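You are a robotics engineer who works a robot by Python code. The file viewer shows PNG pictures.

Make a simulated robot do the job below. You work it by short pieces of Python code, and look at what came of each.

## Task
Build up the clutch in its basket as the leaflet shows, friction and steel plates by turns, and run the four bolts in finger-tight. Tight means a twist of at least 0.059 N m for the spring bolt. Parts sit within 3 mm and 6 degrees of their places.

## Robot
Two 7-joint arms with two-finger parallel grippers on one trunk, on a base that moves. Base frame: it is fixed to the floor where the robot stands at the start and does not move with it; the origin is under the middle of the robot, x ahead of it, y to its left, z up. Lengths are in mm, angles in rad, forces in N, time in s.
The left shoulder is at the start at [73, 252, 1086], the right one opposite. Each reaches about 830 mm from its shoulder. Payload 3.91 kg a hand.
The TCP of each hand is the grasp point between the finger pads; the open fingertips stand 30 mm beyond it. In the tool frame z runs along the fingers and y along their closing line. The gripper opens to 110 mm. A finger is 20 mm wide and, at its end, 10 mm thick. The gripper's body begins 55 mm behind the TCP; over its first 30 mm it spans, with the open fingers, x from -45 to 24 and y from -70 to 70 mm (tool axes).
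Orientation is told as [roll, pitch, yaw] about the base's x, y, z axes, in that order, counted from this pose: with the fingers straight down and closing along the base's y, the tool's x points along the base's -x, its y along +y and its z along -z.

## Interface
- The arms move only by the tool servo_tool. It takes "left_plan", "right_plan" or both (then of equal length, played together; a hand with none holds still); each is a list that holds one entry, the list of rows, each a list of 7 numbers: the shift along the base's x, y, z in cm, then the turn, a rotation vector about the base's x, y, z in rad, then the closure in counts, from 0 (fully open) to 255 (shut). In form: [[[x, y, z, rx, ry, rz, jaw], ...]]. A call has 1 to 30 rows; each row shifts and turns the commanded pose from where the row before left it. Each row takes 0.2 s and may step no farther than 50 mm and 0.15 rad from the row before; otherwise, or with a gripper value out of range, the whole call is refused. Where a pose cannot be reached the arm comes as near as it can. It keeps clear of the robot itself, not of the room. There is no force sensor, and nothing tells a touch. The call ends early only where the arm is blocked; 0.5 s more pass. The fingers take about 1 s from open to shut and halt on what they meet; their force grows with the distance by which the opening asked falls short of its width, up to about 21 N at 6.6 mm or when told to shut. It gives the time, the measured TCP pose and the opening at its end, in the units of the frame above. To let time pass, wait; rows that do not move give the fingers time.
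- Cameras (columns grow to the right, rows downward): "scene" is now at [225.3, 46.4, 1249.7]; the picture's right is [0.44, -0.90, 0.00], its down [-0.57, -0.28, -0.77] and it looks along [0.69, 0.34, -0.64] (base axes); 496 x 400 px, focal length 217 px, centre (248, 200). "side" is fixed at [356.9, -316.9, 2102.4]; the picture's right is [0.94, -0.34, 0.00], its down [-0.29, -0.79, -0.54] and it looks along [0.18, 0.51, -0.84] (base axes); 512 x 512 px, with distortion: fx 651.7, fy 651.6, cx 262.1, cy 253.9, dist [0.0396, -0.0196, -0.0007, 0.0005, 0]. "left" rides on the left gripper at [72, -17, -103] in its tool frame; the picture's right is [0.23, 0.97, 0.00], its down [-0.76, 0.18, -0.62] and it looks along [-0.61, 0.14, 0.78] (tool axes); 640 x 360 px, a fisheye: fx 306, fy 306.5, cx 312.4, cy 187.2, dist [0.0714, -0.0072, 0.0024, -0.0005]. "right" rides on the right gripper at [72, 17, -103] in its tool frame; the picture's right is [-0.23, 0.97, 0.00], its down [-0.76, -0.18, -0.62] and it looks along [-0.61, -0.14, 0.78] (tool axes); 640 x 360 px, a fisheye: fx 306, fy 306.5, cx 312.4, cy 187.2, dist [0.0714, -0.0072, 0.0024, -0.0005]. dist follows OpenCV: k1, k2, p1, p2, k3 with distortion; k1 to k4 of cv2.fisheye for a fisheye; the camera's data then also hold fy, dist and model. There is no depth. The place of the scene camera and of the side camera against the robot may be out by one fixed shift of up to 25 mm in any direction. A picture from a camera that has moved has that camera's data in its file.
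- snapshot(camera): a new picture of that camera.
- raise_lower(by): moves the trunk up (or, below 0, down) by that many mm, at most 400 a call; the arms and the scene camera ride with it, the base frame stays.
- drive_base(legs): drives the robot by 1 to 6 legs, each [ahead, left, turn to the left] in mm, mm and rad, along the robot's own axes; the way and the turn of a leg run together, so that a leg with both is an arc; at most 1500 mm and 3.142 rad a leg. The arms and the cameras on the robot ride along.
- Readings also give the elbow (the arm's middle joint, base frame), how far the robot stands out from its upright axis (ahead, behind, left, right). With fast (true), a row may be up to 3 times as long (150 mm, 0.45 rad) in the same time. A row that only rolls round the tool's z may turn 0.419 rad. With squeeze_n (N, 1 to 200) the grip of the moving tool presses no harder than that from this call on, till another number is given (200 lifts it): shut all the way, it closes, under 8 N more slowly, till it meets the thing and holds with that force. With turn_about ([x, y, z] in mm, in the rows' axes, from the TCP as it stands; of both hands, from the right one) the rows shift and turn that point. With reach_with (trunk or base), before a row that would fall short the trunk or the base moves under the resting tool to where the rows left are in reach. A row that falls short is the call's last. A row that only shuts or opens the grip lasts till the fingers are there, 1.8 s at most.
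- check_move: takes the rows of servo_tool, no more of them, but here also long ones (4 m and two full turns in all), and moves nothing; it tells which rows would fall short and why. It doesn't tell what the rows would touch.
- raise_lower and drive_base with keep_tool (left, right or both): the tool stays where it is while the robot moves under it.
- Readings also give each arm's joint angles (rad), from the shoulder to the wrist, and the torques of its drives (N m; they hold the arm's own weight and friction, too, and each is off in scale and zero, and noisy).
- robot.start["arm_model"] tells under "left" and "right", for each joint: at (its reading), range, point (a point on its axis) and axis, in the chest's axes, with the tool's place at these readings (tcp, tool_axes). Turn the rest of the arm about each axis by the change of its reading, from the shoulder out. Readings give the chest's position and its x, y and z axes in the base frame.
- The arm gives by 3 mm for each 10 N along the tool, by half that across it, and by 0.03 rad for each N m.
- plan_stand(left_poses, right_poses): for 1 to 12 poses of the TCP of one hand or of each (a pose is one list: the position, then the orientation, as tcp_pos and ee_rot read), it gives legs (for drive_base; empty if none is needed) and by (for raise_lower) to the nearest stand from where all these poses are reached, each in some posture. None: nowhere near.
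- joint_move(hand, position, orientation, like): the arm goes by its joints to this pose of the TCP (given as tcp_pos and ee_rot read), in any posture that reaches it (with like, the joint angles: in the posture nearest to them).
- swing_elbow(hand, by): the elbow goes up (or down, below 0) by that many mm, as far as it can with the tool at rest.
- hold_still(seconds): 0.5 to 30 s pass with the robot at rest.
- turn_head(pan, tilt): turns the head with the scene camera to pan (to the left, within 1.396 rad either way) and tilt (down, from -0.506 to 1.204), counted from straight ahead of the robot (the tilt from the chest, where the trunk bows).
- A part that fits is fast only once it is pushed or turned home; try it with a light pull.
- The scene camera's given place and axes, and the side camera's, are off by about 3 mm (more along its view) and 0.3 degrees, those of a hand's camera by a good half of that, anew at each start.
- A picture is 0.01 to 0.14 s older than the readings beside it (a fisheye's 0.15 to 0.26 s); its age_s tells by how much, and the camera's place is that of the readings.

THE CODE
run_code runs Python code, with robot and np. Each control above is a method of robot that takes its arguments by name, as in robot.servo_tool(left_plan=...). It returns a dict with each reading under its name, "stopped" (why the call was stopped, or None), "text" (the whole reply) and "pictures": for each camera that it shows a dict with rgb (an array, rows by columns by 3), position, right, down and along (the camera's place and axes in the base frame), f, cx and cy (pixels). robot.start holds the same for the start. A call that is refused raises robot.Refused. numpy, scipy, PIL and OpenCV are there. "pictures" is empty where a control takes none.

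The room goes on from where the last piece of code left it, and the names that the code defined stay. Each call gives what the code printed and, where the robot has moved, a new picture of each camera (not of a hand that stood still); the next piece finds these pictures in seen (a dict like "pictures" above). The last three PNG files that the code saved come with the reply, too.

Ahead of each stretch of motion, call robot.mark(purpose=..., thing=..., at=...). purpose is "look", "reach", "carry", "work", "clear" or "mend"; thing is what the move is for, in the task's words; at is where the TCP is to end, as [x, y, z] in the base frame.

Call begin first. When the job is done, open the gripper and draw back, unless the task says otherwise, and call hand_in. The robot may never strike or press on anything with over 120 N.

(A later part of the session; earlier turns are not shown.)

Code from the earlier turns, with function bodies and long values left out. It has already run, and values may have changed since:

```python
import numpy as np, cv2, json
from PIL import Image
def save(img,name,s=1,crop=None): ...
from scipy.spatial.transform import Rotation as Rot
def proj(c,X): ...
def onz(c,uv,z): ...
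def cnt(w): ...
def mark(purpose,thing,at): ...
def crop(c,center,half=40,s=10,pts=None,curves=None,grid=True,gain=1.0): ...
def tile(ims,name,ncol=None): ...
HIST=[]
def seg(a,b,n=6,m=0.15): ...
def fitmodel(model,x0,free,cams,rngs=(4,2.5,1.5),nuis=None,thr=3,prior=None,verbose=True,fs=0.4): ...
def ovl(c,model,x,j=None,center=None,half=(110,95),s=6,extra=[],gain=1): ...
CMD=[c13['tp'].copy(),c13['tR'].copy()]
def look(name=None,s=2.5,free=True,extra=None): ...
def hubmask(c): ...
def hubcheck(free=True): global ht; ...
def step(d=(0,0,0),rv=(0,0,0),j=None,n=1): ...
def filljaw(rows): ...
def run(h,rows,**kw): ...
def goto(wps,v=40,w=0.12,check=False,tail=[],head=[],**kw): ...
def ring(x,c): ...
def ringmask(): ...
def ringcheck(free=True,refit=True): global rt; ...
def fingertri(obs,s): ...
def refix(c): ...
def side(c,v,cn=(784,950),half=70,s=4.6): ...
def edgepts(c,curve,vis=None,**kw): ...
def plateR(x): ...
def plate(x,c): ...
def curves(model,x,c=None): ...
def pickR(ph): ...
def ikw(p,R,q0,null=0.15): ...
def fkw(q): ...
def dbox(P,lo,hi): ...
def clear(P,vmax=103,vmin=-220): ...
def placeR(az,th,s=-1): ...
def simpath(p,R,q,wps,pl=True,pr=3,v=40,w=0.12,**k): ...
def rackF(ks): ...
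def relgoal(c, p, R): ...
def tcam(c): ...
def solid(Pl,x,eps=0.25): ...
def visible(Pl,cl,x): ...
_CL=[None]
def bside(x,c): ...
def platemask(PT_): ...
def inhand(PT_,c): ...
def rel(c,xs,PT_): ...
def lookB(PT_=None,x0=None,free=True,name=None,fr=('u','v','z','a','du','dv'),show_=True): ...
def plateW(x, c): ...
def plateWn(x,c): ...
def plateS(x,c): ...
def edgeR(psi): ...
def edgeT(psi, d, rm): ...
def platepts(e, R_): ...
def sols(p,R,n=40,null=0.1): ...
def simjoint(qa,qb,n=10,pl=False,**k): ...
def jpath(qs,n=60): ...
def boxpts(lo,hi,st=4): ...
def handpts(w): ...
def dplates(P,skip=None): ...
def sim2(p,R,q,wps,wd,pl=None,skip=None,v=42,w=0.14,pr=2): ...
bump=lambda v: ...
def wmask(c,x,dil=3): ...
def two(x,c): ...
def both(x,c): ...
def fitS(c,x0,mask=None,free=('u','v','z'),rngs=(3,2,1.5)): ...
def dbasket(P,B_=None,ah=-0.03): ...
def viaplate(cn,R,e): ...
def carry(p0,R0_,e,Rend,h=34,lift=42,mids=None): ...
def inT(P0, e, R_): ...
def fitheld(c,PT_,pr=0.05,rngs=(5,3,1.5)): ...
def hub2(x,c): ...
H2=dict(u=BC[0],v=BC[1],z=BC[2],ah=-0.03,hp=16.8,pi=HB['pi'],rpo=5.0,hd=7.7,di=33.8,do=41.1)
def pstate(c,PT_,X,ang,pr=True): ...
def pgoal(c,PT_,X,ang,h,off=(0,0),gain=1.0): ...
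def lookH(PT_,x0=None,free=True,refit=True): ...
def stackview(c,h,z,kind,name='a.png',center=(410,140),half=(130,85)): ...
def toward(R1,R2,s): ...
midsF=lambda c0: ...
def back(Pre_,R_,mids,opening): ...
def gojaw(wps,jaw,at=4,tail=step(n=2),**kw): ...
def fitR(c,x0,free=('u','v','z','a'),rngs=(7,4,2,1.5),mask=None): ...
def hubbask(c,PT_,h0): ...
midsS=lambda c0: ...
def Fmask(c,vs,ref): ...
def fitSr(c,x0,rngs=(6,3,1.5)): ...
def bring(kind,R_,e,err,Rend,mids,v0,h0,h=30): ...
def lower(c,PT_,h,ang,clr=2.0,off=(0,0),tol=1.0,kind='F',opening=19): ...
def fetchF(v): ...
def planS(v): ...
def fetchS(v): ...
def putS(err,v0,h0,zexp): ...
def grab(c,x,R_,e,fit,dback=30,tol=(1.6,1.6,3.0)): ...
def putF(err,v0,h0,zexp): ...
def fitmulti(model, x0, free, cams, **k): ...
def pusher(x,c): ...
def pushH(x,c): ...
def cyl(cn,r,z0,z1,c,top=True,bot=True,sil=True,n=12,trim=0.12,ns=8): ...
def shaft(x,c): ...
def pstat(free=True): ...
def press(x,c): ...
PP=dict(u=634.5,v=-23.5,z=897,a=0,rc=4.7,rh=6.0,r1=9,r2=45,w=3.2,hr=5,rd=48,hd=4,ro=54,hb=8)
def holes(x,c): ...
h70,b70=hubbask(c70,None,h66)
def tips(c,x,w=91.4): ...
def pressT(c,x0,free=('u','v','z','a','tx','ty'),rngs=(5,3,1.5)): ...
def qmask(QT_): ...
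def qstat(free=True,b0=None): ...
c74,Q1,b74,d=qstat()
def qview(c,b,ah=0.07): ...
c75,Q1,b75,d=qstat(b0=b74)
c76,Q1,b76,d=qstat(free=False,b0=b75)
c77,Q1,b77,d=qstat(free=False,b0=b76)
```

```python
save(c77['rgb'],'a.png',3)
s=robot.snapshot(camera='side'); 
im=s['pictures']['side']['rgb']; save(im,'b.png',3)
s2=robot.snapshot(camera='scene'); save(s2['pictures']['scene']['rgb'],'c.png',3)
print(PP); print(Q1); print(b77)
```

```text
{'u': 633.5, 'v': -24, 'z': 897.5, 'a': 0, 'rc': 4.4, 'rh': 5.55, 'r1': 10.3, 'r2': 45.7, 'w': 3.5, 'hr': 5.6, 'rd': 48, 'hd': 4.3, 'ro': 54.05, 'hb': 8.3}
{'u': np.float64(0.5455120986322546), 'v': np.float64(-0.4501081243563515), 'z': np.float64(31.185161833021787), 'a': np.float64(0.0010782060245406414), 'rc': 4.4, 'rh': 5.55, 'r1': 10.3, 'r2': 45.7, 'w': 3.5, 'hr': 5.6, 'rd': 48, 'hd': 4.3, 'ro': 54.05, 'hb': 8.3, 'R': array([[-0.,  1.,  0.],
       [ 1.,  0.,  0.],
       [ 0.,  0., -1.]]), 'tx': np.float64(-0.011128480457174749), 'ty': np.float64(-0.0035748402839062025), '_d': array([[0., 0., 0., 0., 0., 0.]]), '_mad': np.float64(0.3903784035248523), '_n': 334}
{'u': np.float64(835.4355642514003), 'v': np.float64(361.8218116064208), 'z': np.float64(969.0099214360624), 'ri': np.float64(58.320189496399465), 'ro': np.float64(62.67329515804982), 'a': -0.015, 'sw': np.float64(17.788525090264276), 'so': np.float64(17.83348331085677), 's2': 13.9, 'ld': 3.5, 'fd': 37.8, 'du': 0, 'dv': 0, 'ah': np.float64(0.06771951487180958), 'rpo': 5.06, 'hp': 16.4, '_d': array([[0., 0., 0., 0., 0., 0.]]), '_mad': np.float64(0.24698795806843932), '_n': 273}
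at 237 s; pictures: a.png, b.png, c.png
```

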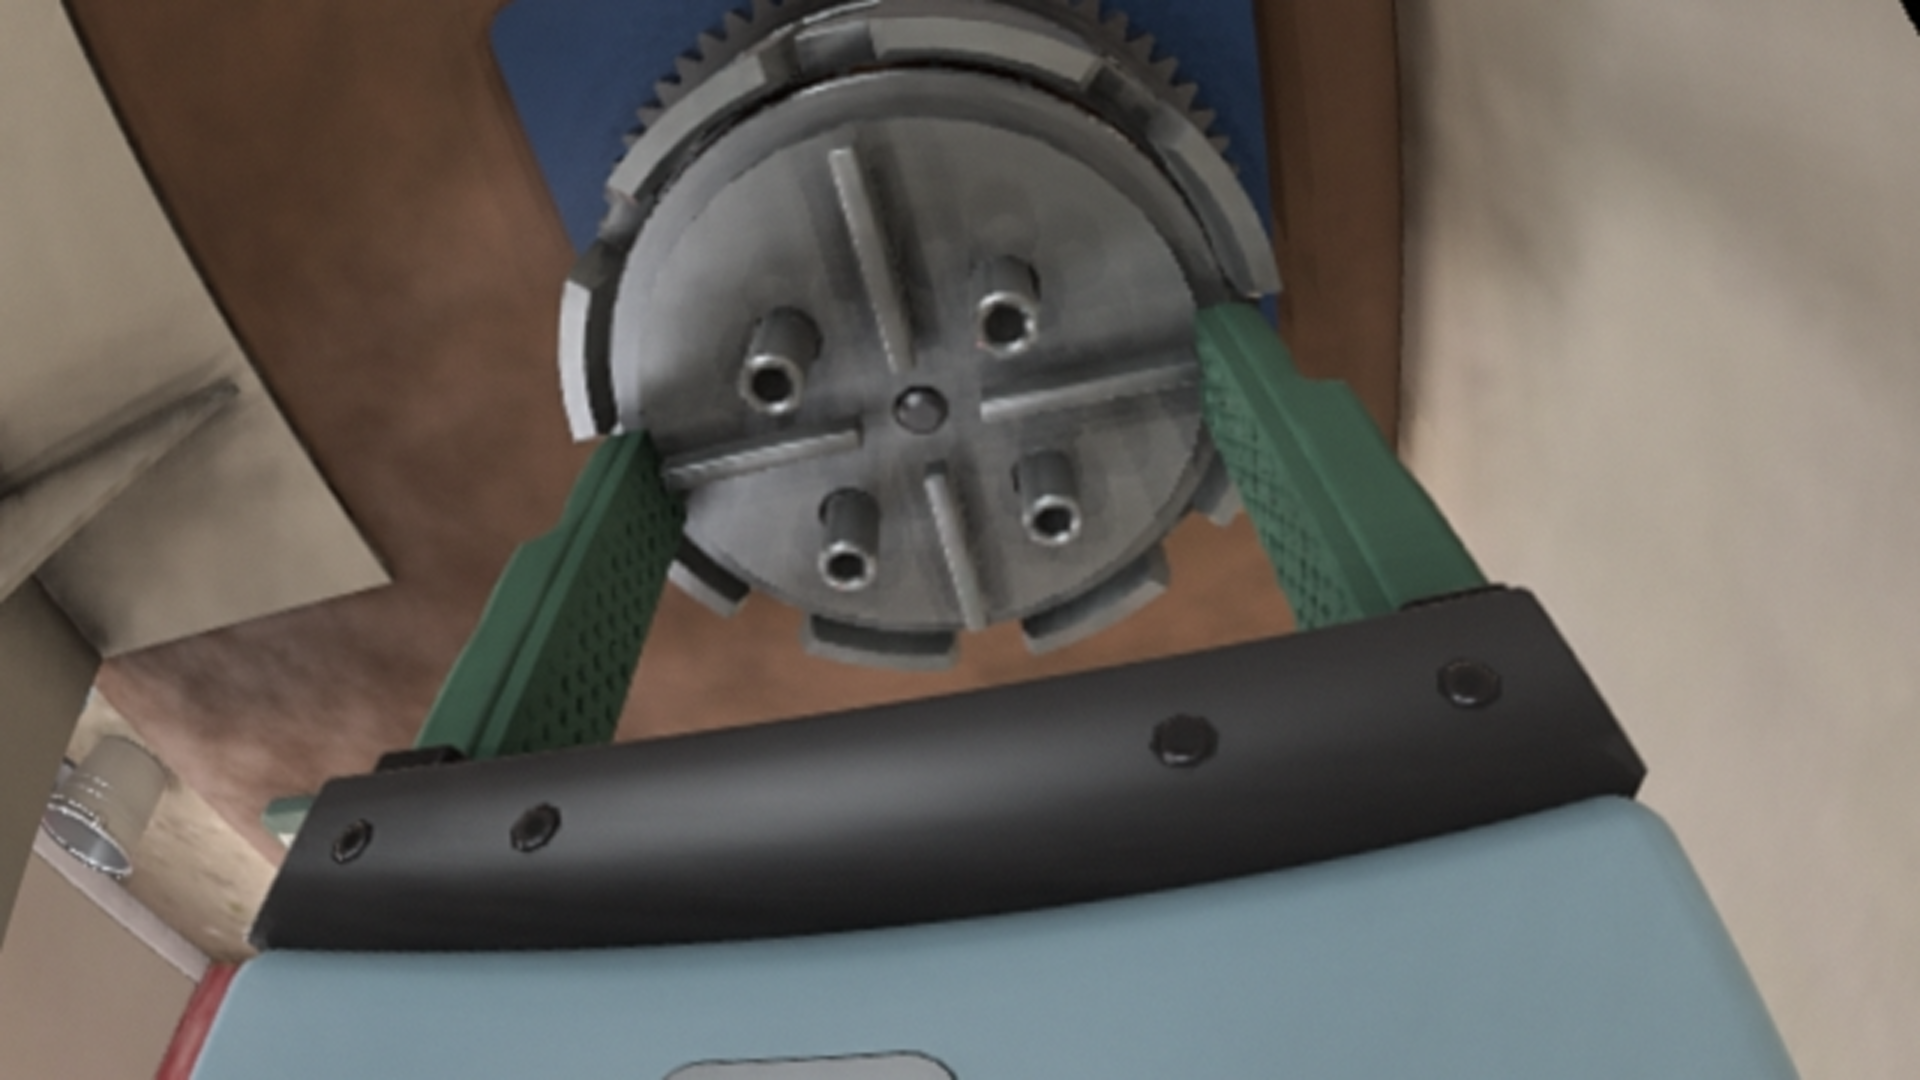

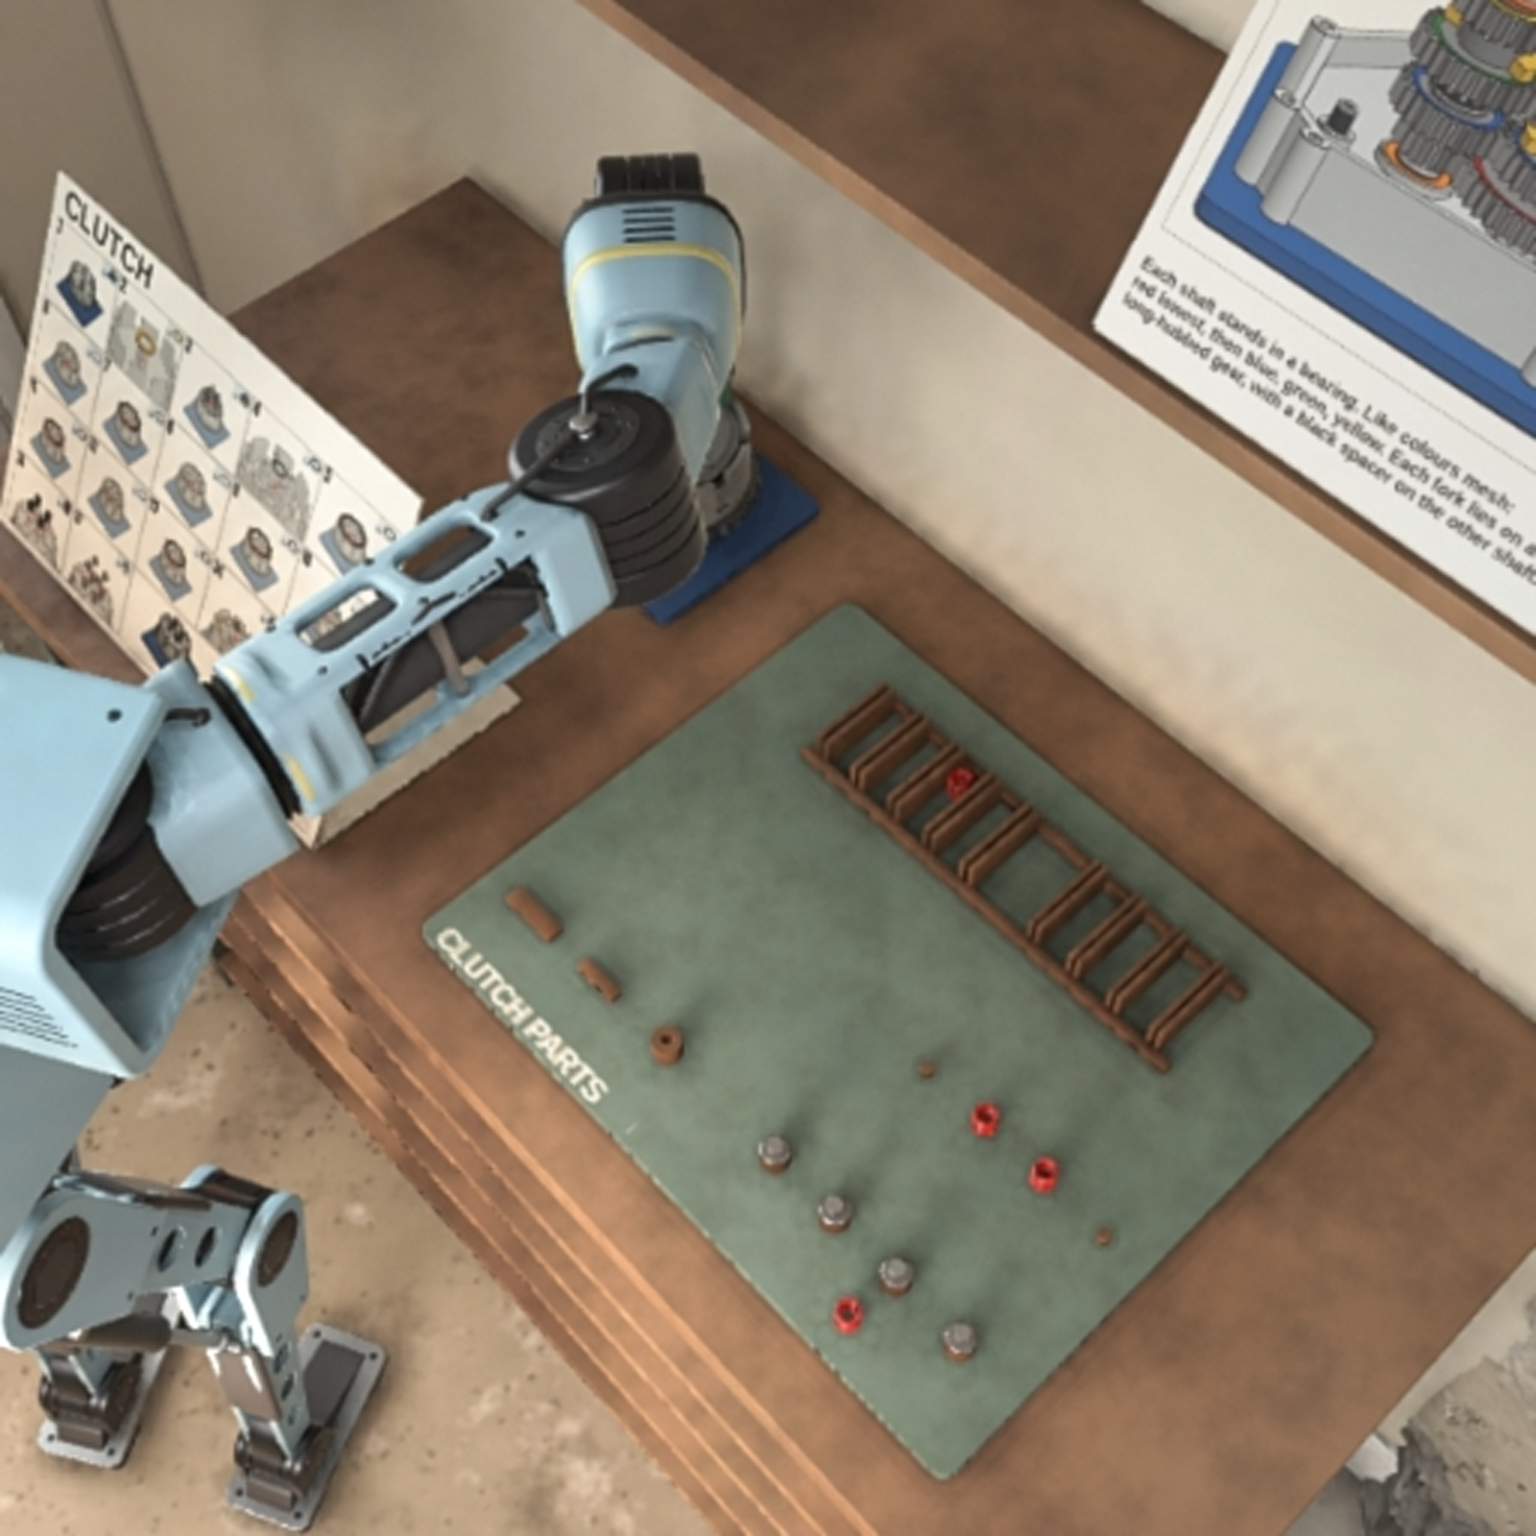

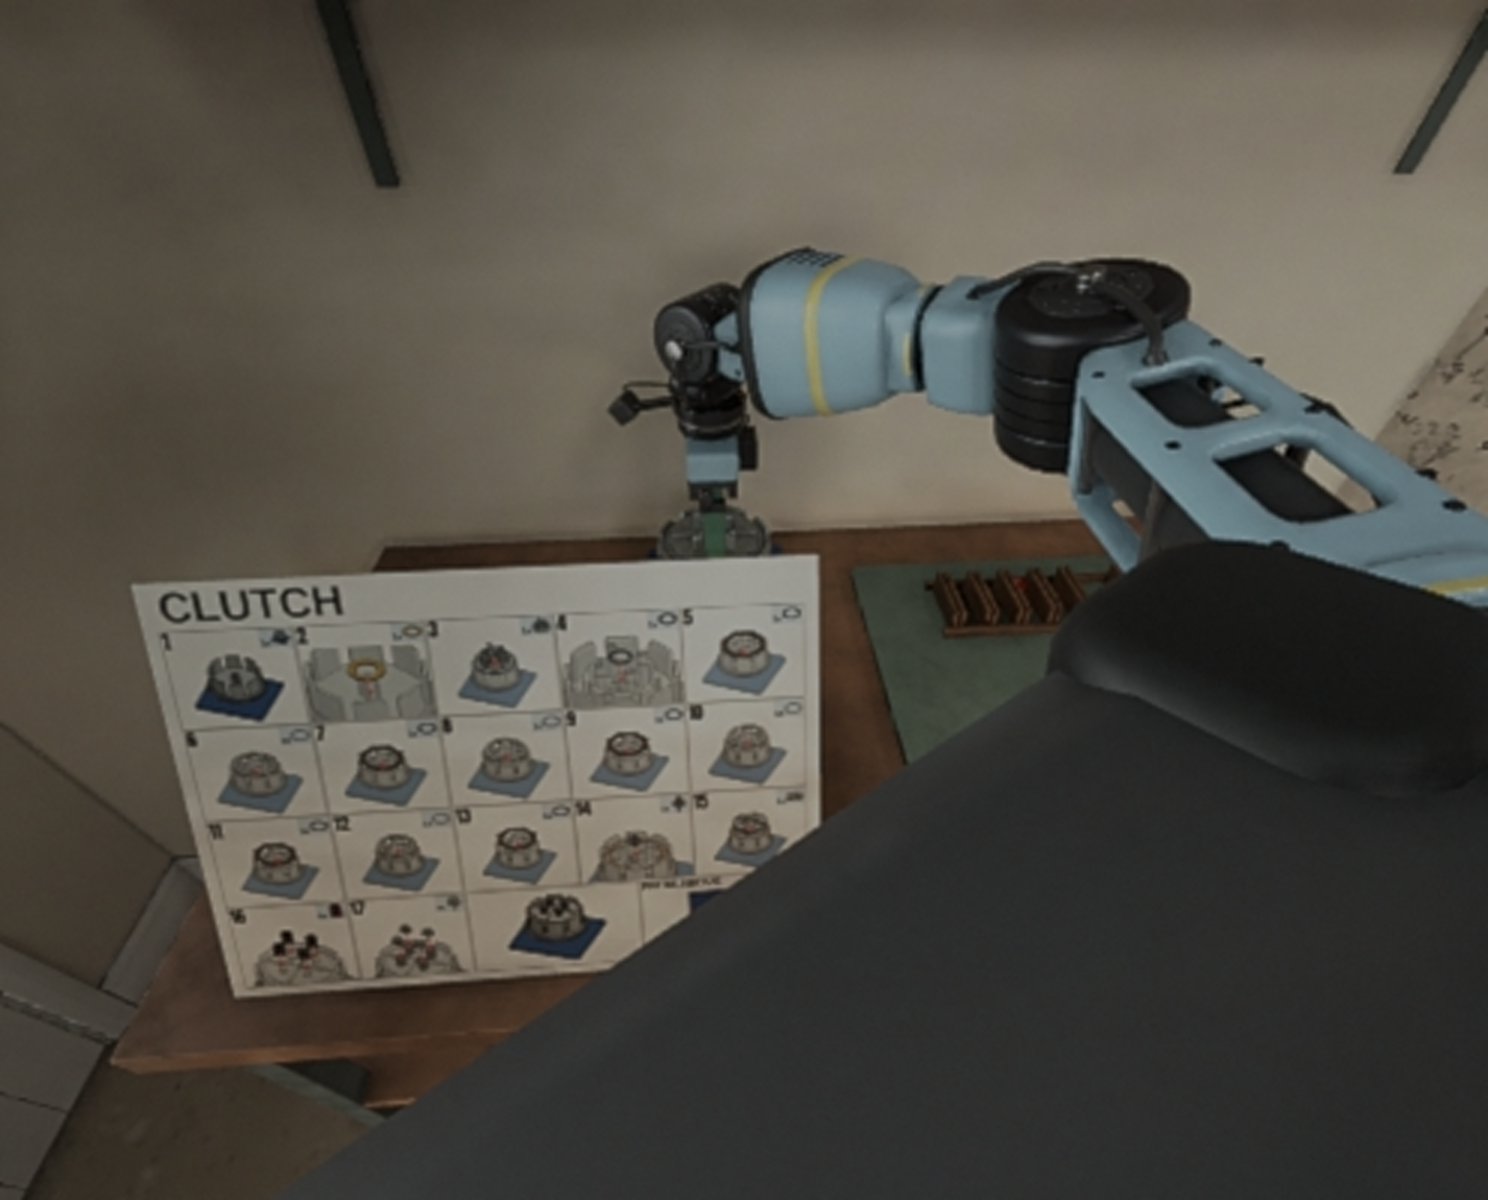

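```python
goto([(CMD[0]+[0,0,-5.2],None,None,4)],tail=step(n=2))
c78,Q2,b78,d=qstat(free=False,b0=b77)
save(c78['rgb'][0:260,150:470],'a.png',5)
```

```text
right t 238.1 T [834.1 361.7 998.5] rpy [-0.002, -0.001, -1.589] open 91.1 q [ 1.83  0.65 -1.87  1.02 -1.4   1.36 -0.68] elb [ 616.  151. 1246.] stop None {}
look 111 tcp [836.51 361.75 996.78] [-0.0005, 0.0004, -1.5857] meas-cmd [ 0.89 -0.04 -0.14] [-0.0014, 0.0003, 0.0081]
{'u': (0.575, 0.057), 'v': (-0.419, 0.04), 'z': (31.2, 0.124), 'a': (0.002, 0.002), 'tx': (-0.011, 0.003), 'ty': (-0.003, 0.003)} n 335 mad 0.36 
{'u': (836.27, 0.04), 'v': (361.81, 0.034), 'z': (967.26, 0.086)} n 263 mad 0.22 
disc top - rim [-0.19  0.53 -1.68] yaw -0.0129 normal [-0.002, 0.01] torques [18.14, -1.67, 6.37, -0.87, 0.4, -0.32, 0.35]
at 238 s; pictures: scene, right, side, a.png
```

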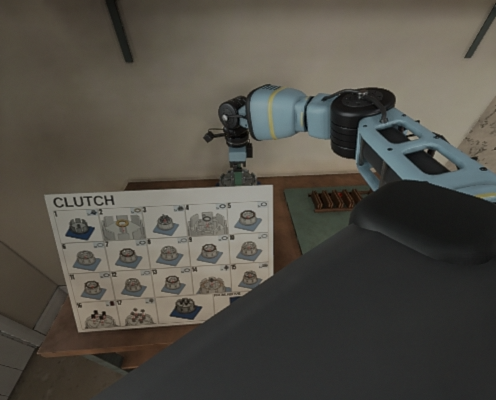

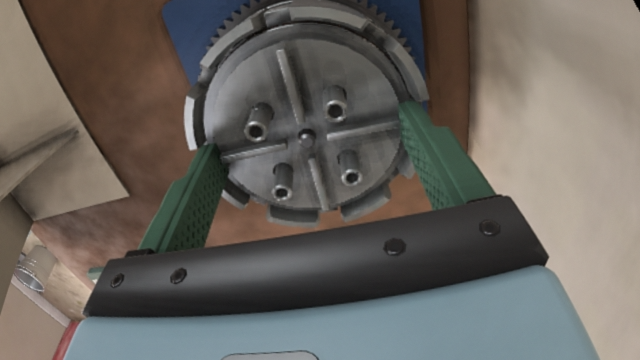

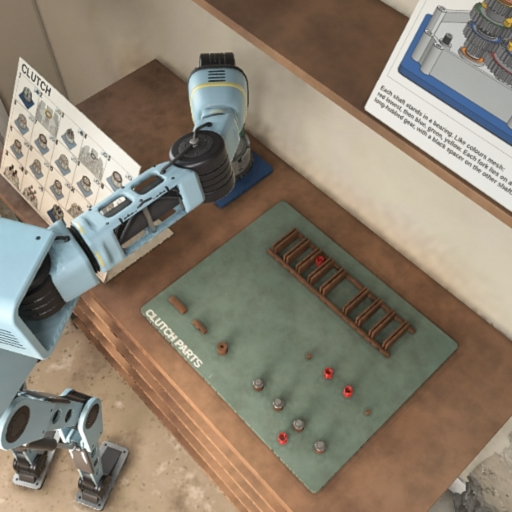

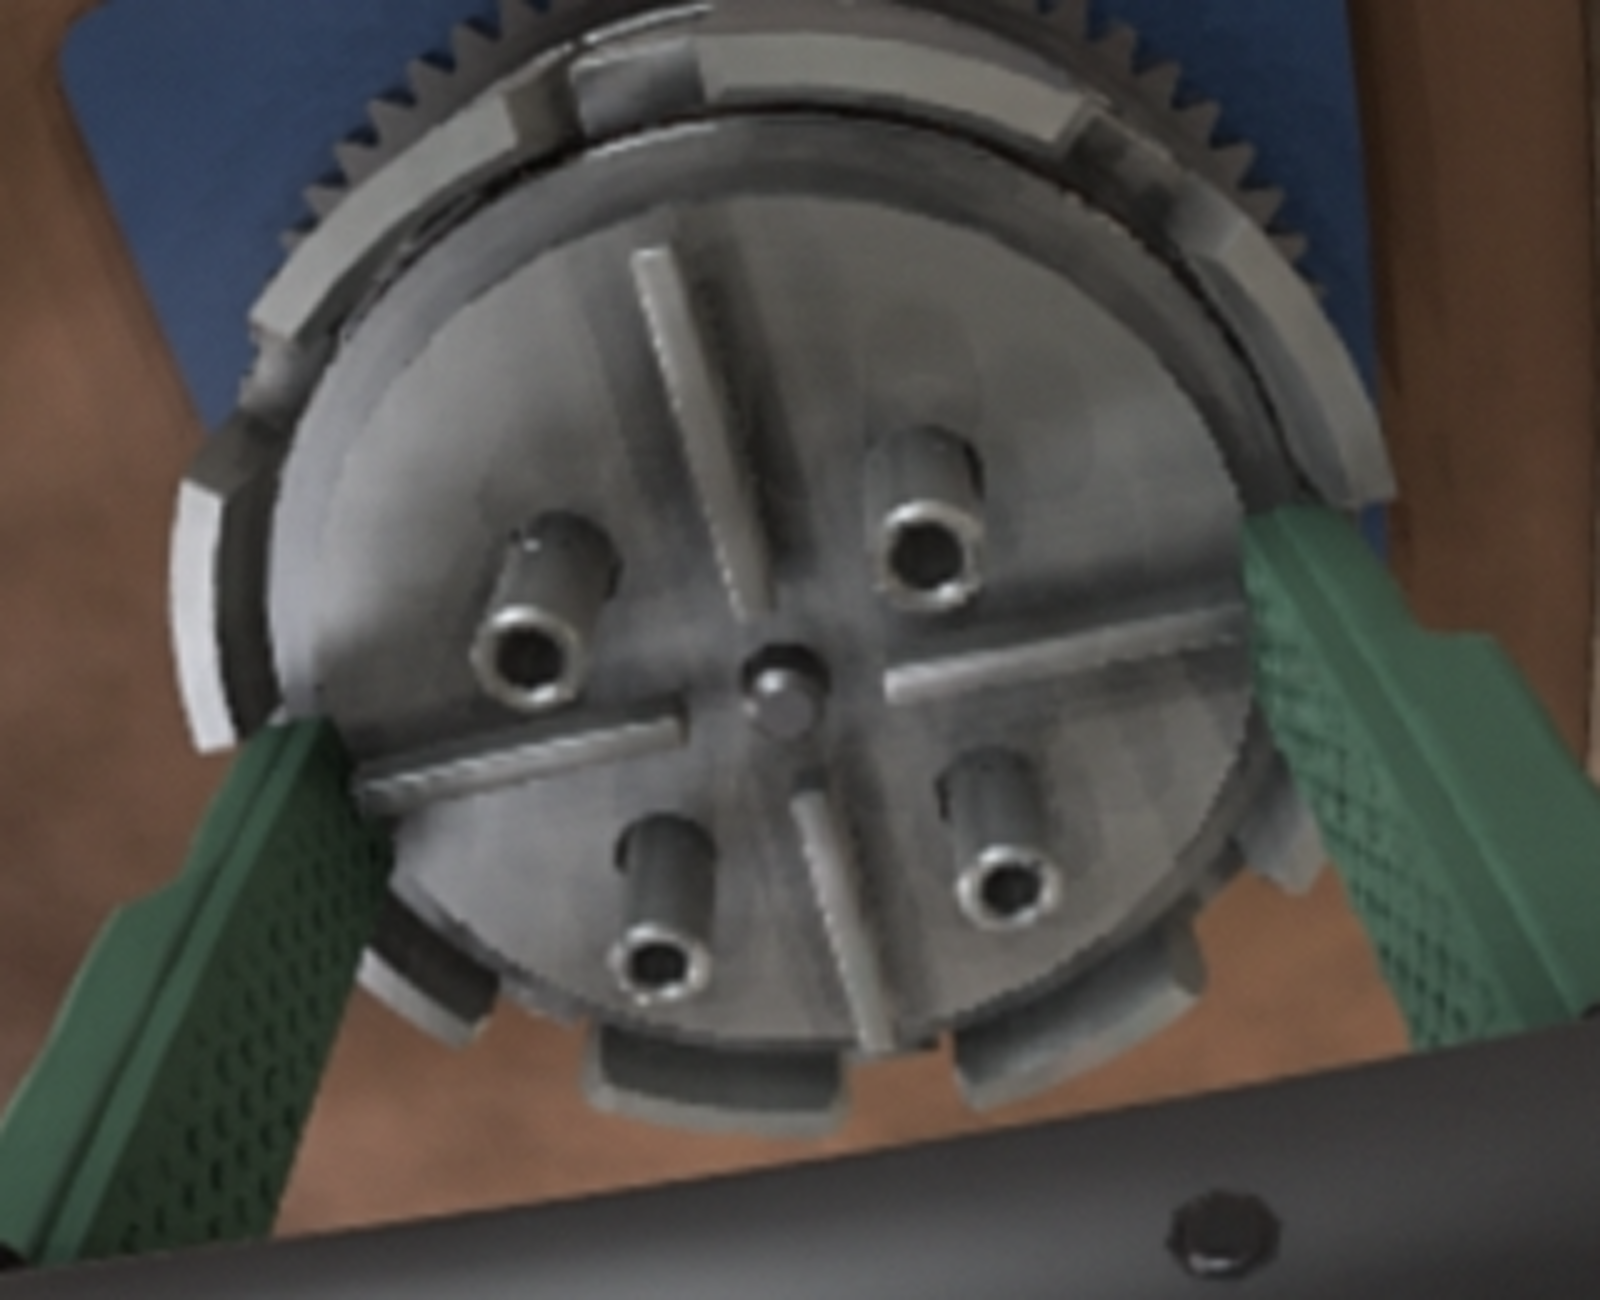

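```python
mark('clear','pressure plate',CMD[0]+[0,0,34])
run('right',step((0,0,1.5),j=cnt(94.6))+step(n=3,j=cnt(94.6))+step((0,0,8),n=1,j=cnt(94.6))+step((0,0,24),n=1,j=cnt(94.6))+step(n=2,j=cnt(94.6)))
c79=look()
save(c79['rgb'][0:260,150:470],'a.png',5)
```

```text
right t 239.9 T [ 834.5  361.1 1028.2] rpy [-0.003, 0.001, -1.597] open 94.2 q [ 1.88  0.67 -1.85  1.04 -1.39  1.42 -0.66] elb [ 619.  145. 1259.] stop None {}
look 112 tcp [ 836.88  360.76 1027.3 ] [-0.0008, -0.0011, -1.594] meas-cmd [ 1.25 -1.04 -3.12] [-0.003, 0.0006, -0.0001]
at 240 s; pictures: scene, right, side, a.png
```

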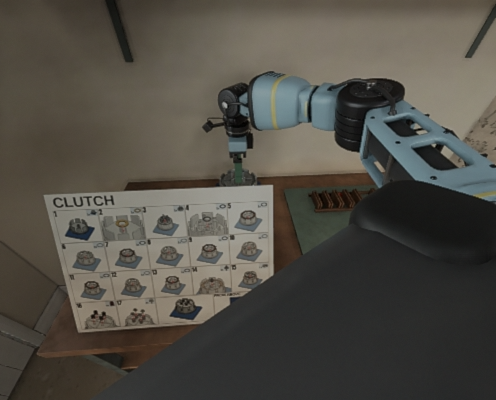

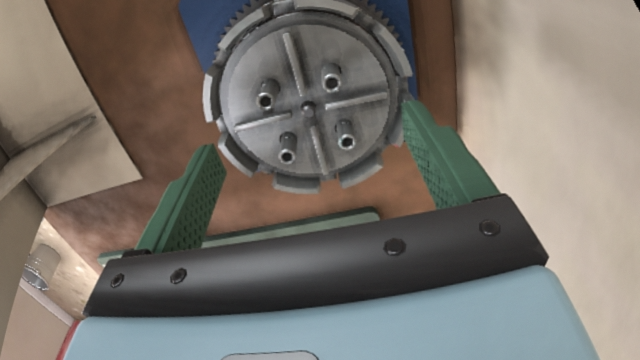

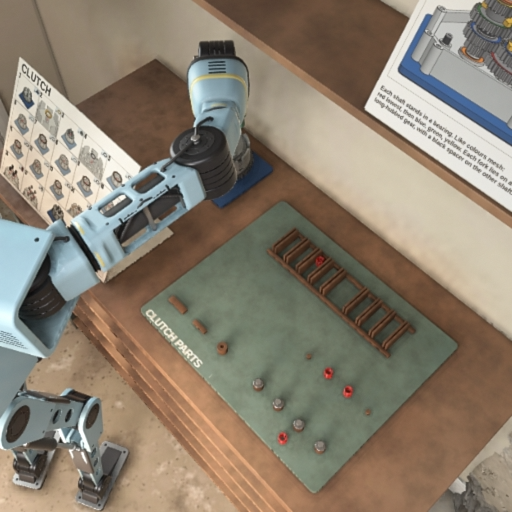

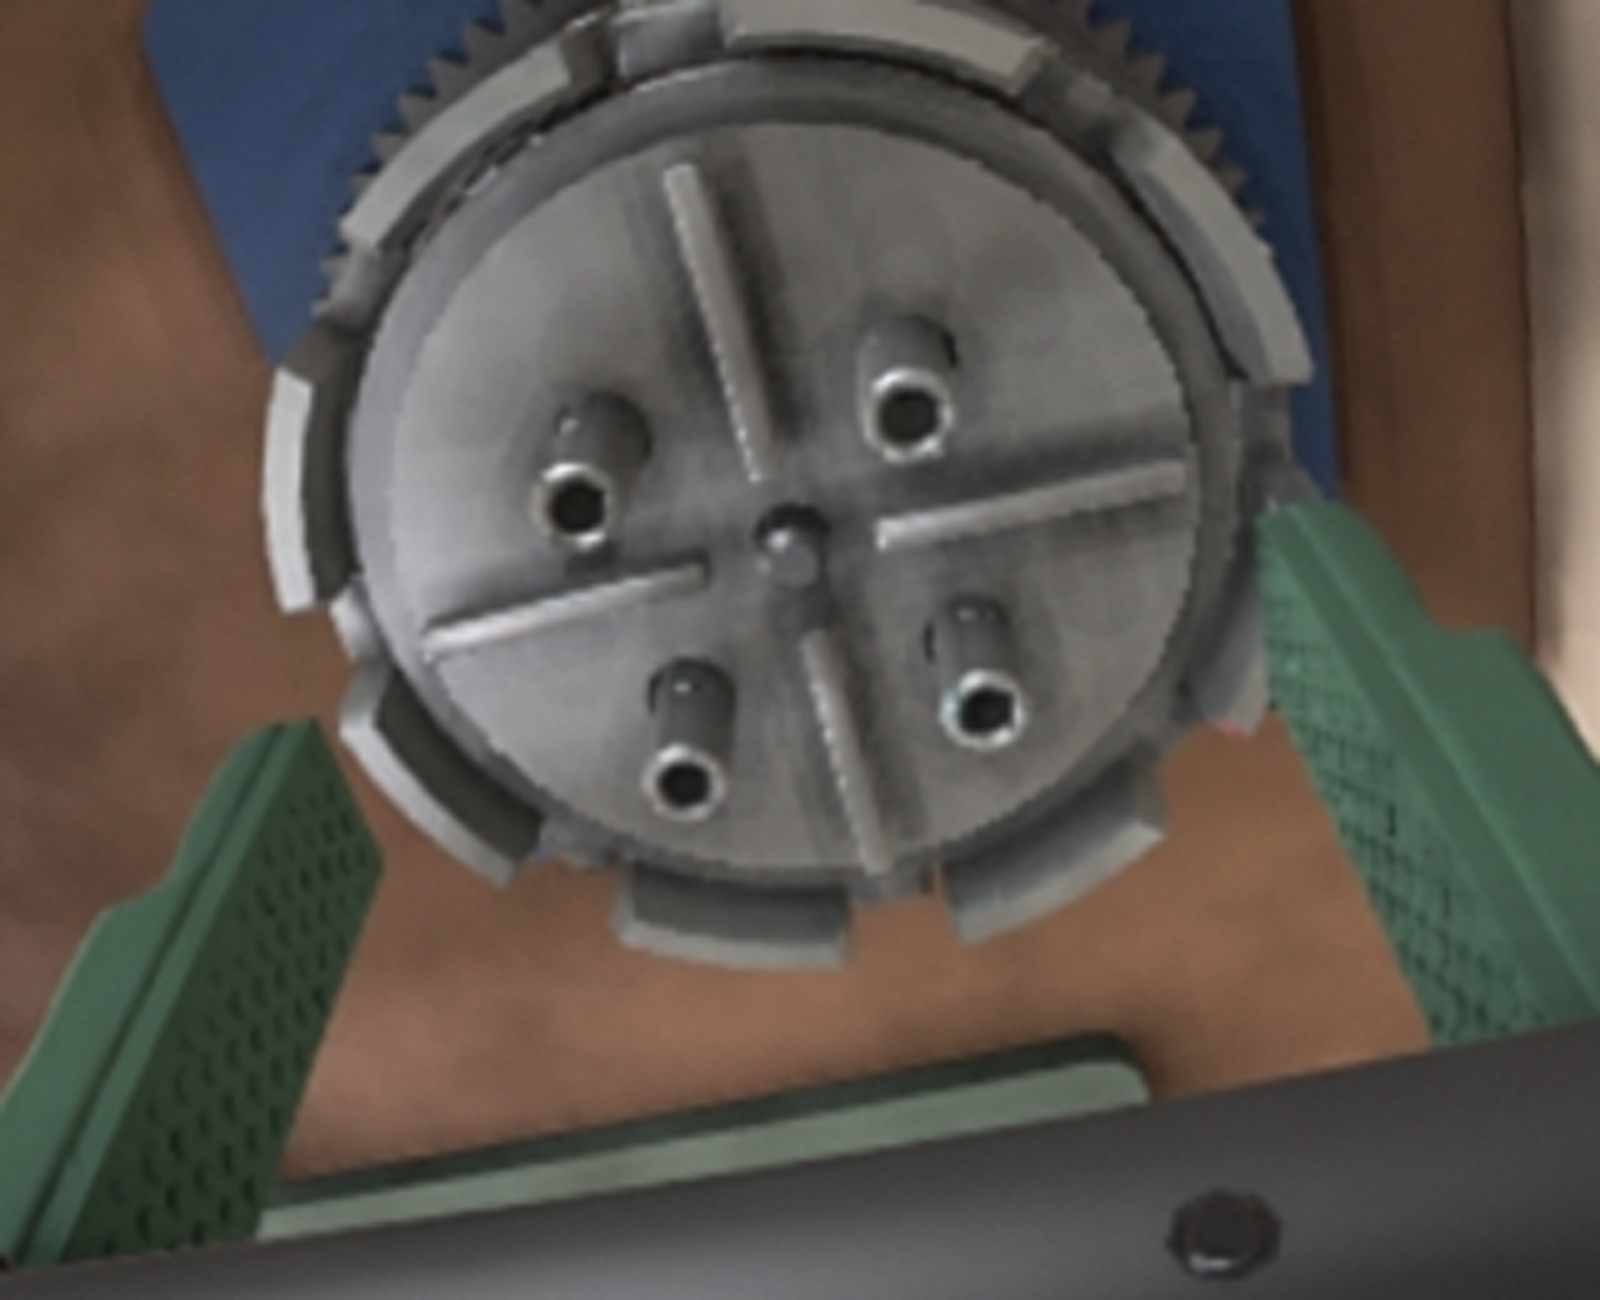

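```python
print(H2)
c=c79
b79=fitmodel(bside,dict(b78,a=-0.015),['u','v','z','a'],[c],rngs=(7,4,2,1.5),thr=2)
P79=fitmodel(press,dict(PP,u=b79['u'],v=b79['v'],z=b79['z']-2.5,a=-0.015,tx=0,ty=0),['u','v','z','a','tx','ty'],[c],rngs=(4,2,1.5),thr=2)
print(np.round([P79[k]-b79[k] for k in 'uvz'],2))
Image.fromarray(ovl(c,lambda x,c_: press(P79,c_)+bside(b79,c_),P79,center=(310,100),half=(130,105),s=6,gain=1.2)).save('a.png')
```

```text
{'u': np.float64(835.2), 'v': np.float64(363.4), 'z': np.float64(968.0), 'ah': -0.03, 'hp': 16.8, 'pi': 3.0, 'rpo': 5.0, 'hd': 7.7, 'di': 33.8, 'do': 41.1}
{'u': (837.41, 0.039), 'v': (362.02, 0.042), 'z': (966.74, 0.103), 'a': (-0.015, 0.001)} n 455 mad 0.36 
{'u': (837.12, 0.04), 'v': (362.57, 0.056), 'z': (963.56, 0.147), 'a': (-0.011, 0.002), 'tx': (-0.01, 0.004), 'ty': (-0.006, 0.004)} n 383 mad 0.33 
[-0.28  0.55 -3.18]
at 240 s; pictures: a.png
```

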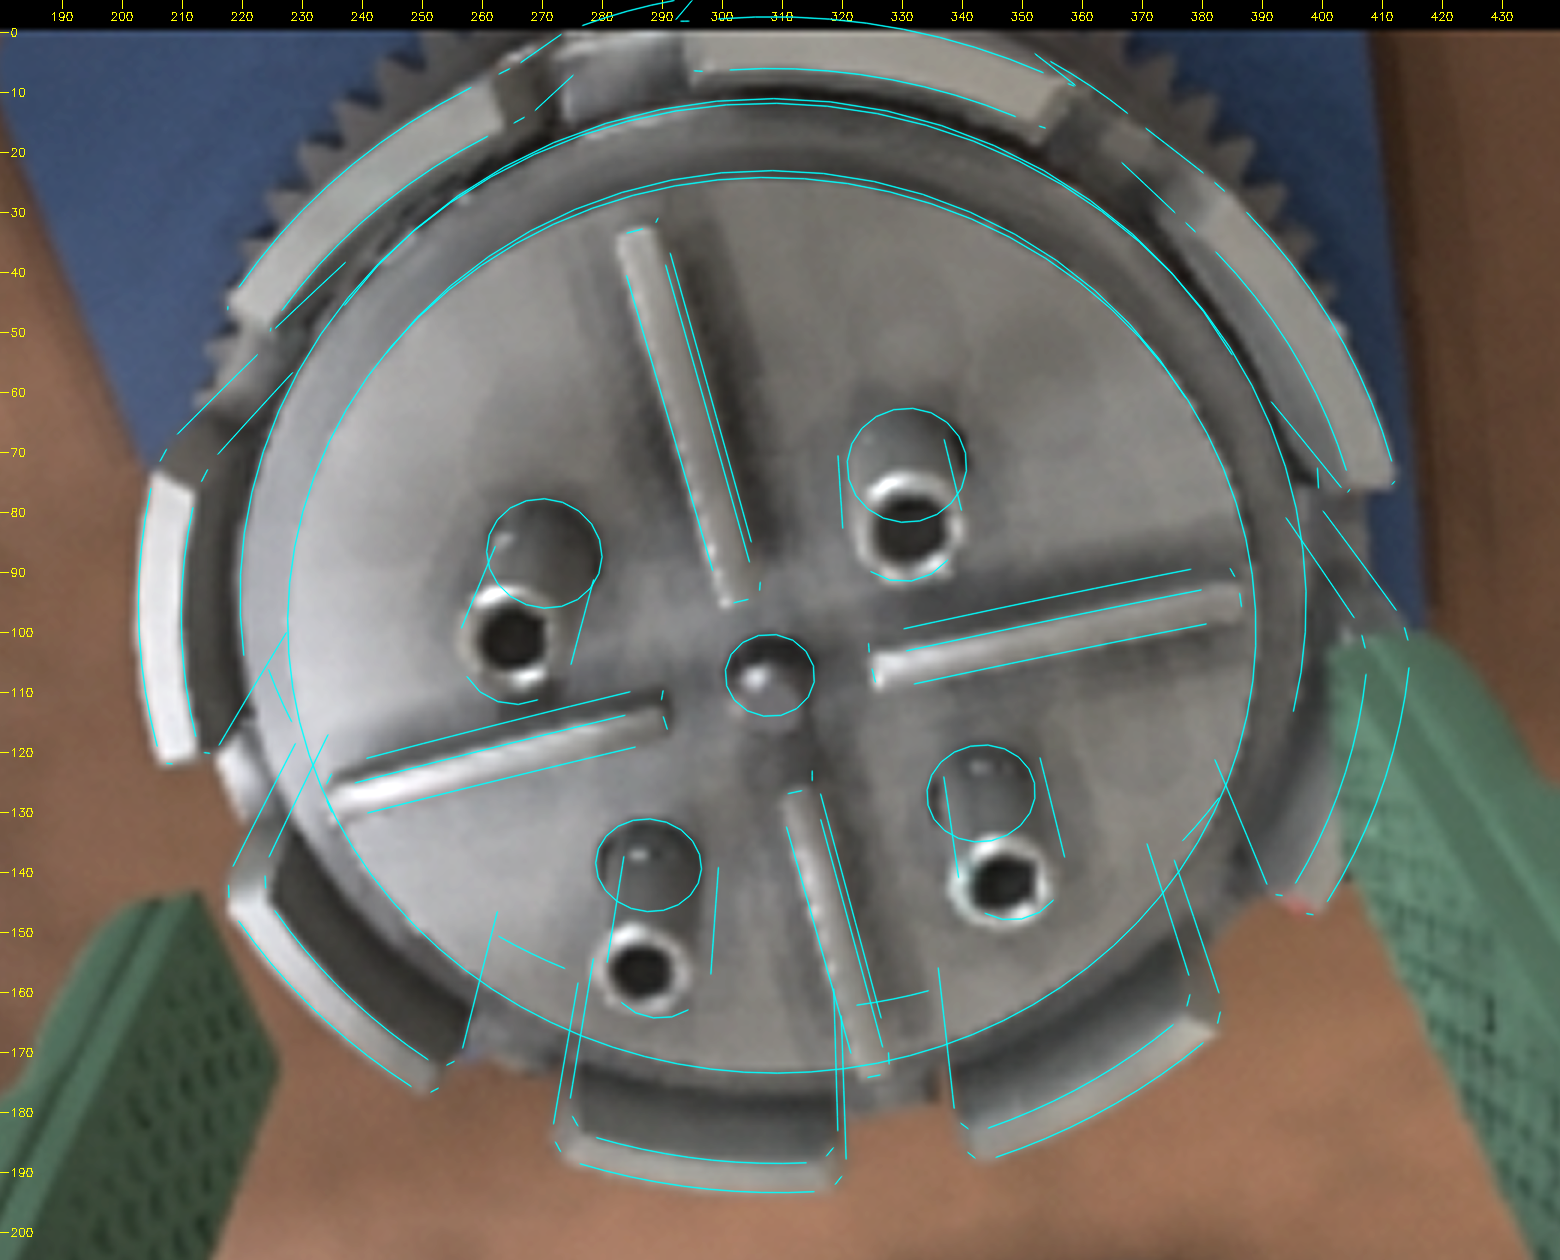

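```python
SP={'rack':(805,11),'p1':(630,-176),'p2':(630,-228),'loose':(475,-206)}
def redness(im):
    f=im.astype(float); return (f[...,0]-np.maximum(f[...,1],f[...,2]))/(f[...,0]+20)
for nm,(u,v) in SP.items():
    L=[]
    for i,c in enumerate(HIST):
        X=np.array([[u,v,900.]]); d=X[0]-c['position']
        if d@c['along']<0.3*np.linalg.norm(d): continue
        q=proj(c,X)[0]
        if 8<q[0]<632 and 8<q[1]<352:
            r=redness(c['rgb'][int(q[1])-8:int(q[1])+8,int(q[0])-8:int(q[0])+8])
            if (r>0.45).sum()>6: L.append((i,int(np.linalg.norm(d)),int((r>0.45).sum())))
    print(nm,sorted(L,key=lambda t:t[1]))
```

```text
rack [(105, 204, 230), (106, 212, 248), (104, 227, 243), (34, 263, 119), (33, 265, 137), (32, 296, 156), (6, 341, 153), (5, 346, 103), (0, 408, 7)]
p1 [(4, 165, 256), (1, 171, 245), (2, 171, 246), (3, 171, 246), (83, 201, 205), (82, 203, 227), (0, 205, 248), (68, 218, 242), (66, 220, 219), (67, 220, 217), (54, 236, 233), (55, 236, 234), (81, 245, 213), (40, 258, 204), (41, 258, 239), (65, 260, 219), (53, 283, 229), (39, 303, 188), (92, 316, 154), (91, 318, 124), (76, 348, 135), (90, 354, 151), (20, 355, 17), (21, 355, 31), (5, 358, 205), (19, 360, 71), (12, 376, 190), (74, 386, 9), (6, 417, 154)]
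p2 [(4, 145, 227), (1, 151, 213), (2, 151, 211), (3, 151, 212), (0, 189, 230), (83, 226, 223), (82, 229, 250), (68, 249, 224), (66, 251, 193), (67, 251, 193), (81, 270, 215), (54, 272, 207), (55, 272, 203), (65, 290, 225), (41, 297, 169), (53, 317, 191), (92, 362, 22), (5, 391, 190), (20, 396, 182), (21, 396, 185), (19, 401, 184)]
loose [(83, 330, 44), (82, 331, 32), (68, 344, 35), (66, 347, 45), (67, 347, 44), (54, 359, 77), (55, 359, 67), (81, 361, 101), (65, 373, 144), (40, 376, 106), (41, 376, 115), (53, 393, 105), (39, 410, 62), (92, 424, 70), (91, 425, 73), (75, 449, 44), (76, 450, 47), (90, 455, 79), (60, 479, 21), (61, 479, 20), (74, 481, 51), (59, 509, 47), (46, 537, 36)]
at 240 s; pictures: none, as the robot has not moved
```

```python
ims=[]
for nm,ids in (('rack',[105,106,104,34]),('p1',[4,83,82,68]),('p2',[4,1,83,81]),('loose',[83,54,65,40])):
    for i in ids:
        c=HIST[i]; q=proj(c,[[*SP[nm],900.]])[0]; im=crop(c,q,30,8,gain=1.3); cv2.putText(im,f'{nm} {i}',(30,470),0,0.7,(255,255,0),2); ims.append(im)
tile(ims,'a.png',4)
```

```text
at 240 s; pictures: a.png
```

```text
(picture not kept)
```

```python
def redcam(c):
    f=c['rgb'].astype(float); g=np.clip((f[...,0]-0.5*(f[...,1]+f[...,2]))/(f[...,0]+25)*400,0,200)
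    d=dict(c); d['rgb']=np.repeat(g[...,None],3,2).astype(np.uint8); d['mask']=None
    for k in list(d):
        if k.startswith('_'): d.pop(k)
    return d
def sprR(x): return x.get('R',np.eye(3))@Rot.from_rotvec([x.get('tx',0),x.get('ty',0),0]).as_matrix()
def spring(x,c):
    # outline of a coil: (u,v,z) is the centre of its foot
    if c is not None: _CL[0]=c['position']
    R=sprR(x); cn=np.array([x['u'],x['v'],x['z']]); cl=R.T@(_CL[0]-cn); rw=x['rw']; rm=x['r']-rw; Z=np.array([0,0,1.])
    an=np.arctan2(cl[1],cl[0]); b=np.arccos(min(x['r']/np.hypot(cl[0],cl[1]),1)); L=[]
    def ring(z,a0,a1,n,sg=1):
        a=np.linspace(a0,a1,n); e=np.c_[np.cos(a),np.sin(a),0*a]; t=np.c_[-np.sin(a),np.cos(a),0*a]; P=rm*e+z*Z
        w=P-cl; nn=np.cross(w,t); nn/=np.linalg.norm(nn,axis=1)[:,None]; nn*=np.sign((nn*e).sum(1))[:,None]*sg
        return P+rw*nn
    L.append(ring(x['h']-rw,an+b+0.1,an+2*np.pi-b-0.1,20)); L.append(ring(rw,an-b+0.1,an+b-0.1,18))
    for s in(1,-1):
        q=(x['r']-x.get('sl',0))*np.array([np.cos(an+s*b),np.sin(an+s*b),0]); L.append(seg(q+rw*Z,q+(x['h']-rw)*Z,14,0.05))
    return [cn+l@R.T for l in L]
S0=dict(u=630,v=-176,z=889.5,r=8.5,h=21,rw=1.0,sl=0.0)
def sprseed(c,x,R_=26):
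    # move the guess onto the red blob
    g=redcam(c)['rgb'][...,0]>130; q=proj(c,[[x['u'],x['v'],x['z']+x['h']/2]])[0]
    g=cv2.morphologyEx(g.astype(np.uint8),cv2.MORPH_CLOSE,np.ones((5,5),np.uint8)); n,lab,st,ce=cv2.connectedComponentsWithStats(g)
    k=[i for i in range(1,n) if st[i,4]>40]; i=min(k,key=lambda i:np.linalg.norm(ce[i]-q))
    hull=cv2.convexHull(np.argwhere(lab==i)[:,::-1].astype(np.int32)); m=cv2.moments(hull); uv=np.array([m['m10']/m['m00'],m['m01']/m['m00']])
    p=np.array(onz(c,uv,x['z']+x['h']/2)).ravel(); return dict(x,u=p[0],v=p[1])
ims=[]
for nm,ids in (('p1',[4,83,82,68]),('p2',[4,1,83,81]),('loose',[83,54,65,40])):
    for i in ids:
        c=HIST[i]; x=sprseed(c,dict(S0,u=SP[nm][0],v=SP[nm][1])); print(nm,i,end=' ')
        x=fitmodel(spring,x,['u','v','r','h'],[redcam(c)],rngs=(4,2.5,1.5),thr=6)
        ims.append(ovl(c,spring,x,half=30,s=8,gain=1.2))
tile(ims,'a.png',4)
```

```text
p1 4 {'u': (628.52, 0.124), 'v': (-175.14, 0.153), 'r': (8.36, 0.065), 'h': (18.83, 0.272)} n 64 mad 0.11 
p1 83 {'u': (628.37, 0.168), 'v': (-177.37, 0.117), 'r': (8.11, 0.075), 'h': (19.68, 0.274)} n 66 mad 0.1 
p1 82 {'u': (627.42, 0.18), 'v': (-177.96, 0.125), 'r': (8.16, 0.082), 'h': (19.9, 0.321)} n 66 mad 0.16 
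p1 68 {'u': (629.19, 0.179), 'v': (-176.89, 0.168), 'r': (8.13, 0.086), 'h': (19.81, 0.311)} n 66 mad 0.15 
p2 4 {'u': (628.75, 0.146), 'v': (-226.5, 0.08), 'r': (8.44, 0.063), 'h': (18.78, 0.324)} n 66 mad 0.18 
p2 1 {'u': (627.95, 0.145), 'v': (-228.85, 0.083), 'r': (8.39, 0.065), 'h': (18.99, 0.362)} n 66 mad 0.18 
p2 83 {'u': (628.17, 0.186), 'v': (-229.24, 0.19), 'r': (8.21, 0.093), 'h': (20.02, 0.311)} n 66 mad 0.14 
p2 81 {'u': (629.29, 0.197), 'v': (-226.97, 0.22), 'r': (8.29, 0.102), 'h': (19.46, 0.408)} n 66 mad 0.16 
loose 83 {'u': (473.74, 0.547), 'v': (-207.57, 0.218), 'r': (7.63, 0.134), 'h': (17.96, 0.357)} n 66 mad 0.26 
loose 54 {'u': (478.13, 0.626), 'v': (-205.22, 0.4), 'r': (7.19, 0.146), 'h': (19.48, 0.384)} n 66 mad 0.27 
loose 65 {'u': (474.64, 0.464), 'v': (-205.73, 0.284), 'r': (7.64, 0.159), 'h': (18.62, 0.433)} n 66 mad 0.23 
loose 40 {'u': (473.62, 0.58), 'v': (-206.62, 0.451), 'r': (7.57, 0.178), 'h': (18.39, 0.383)} n 66 mad 0.36
at 240 s; pictures: a.png
```

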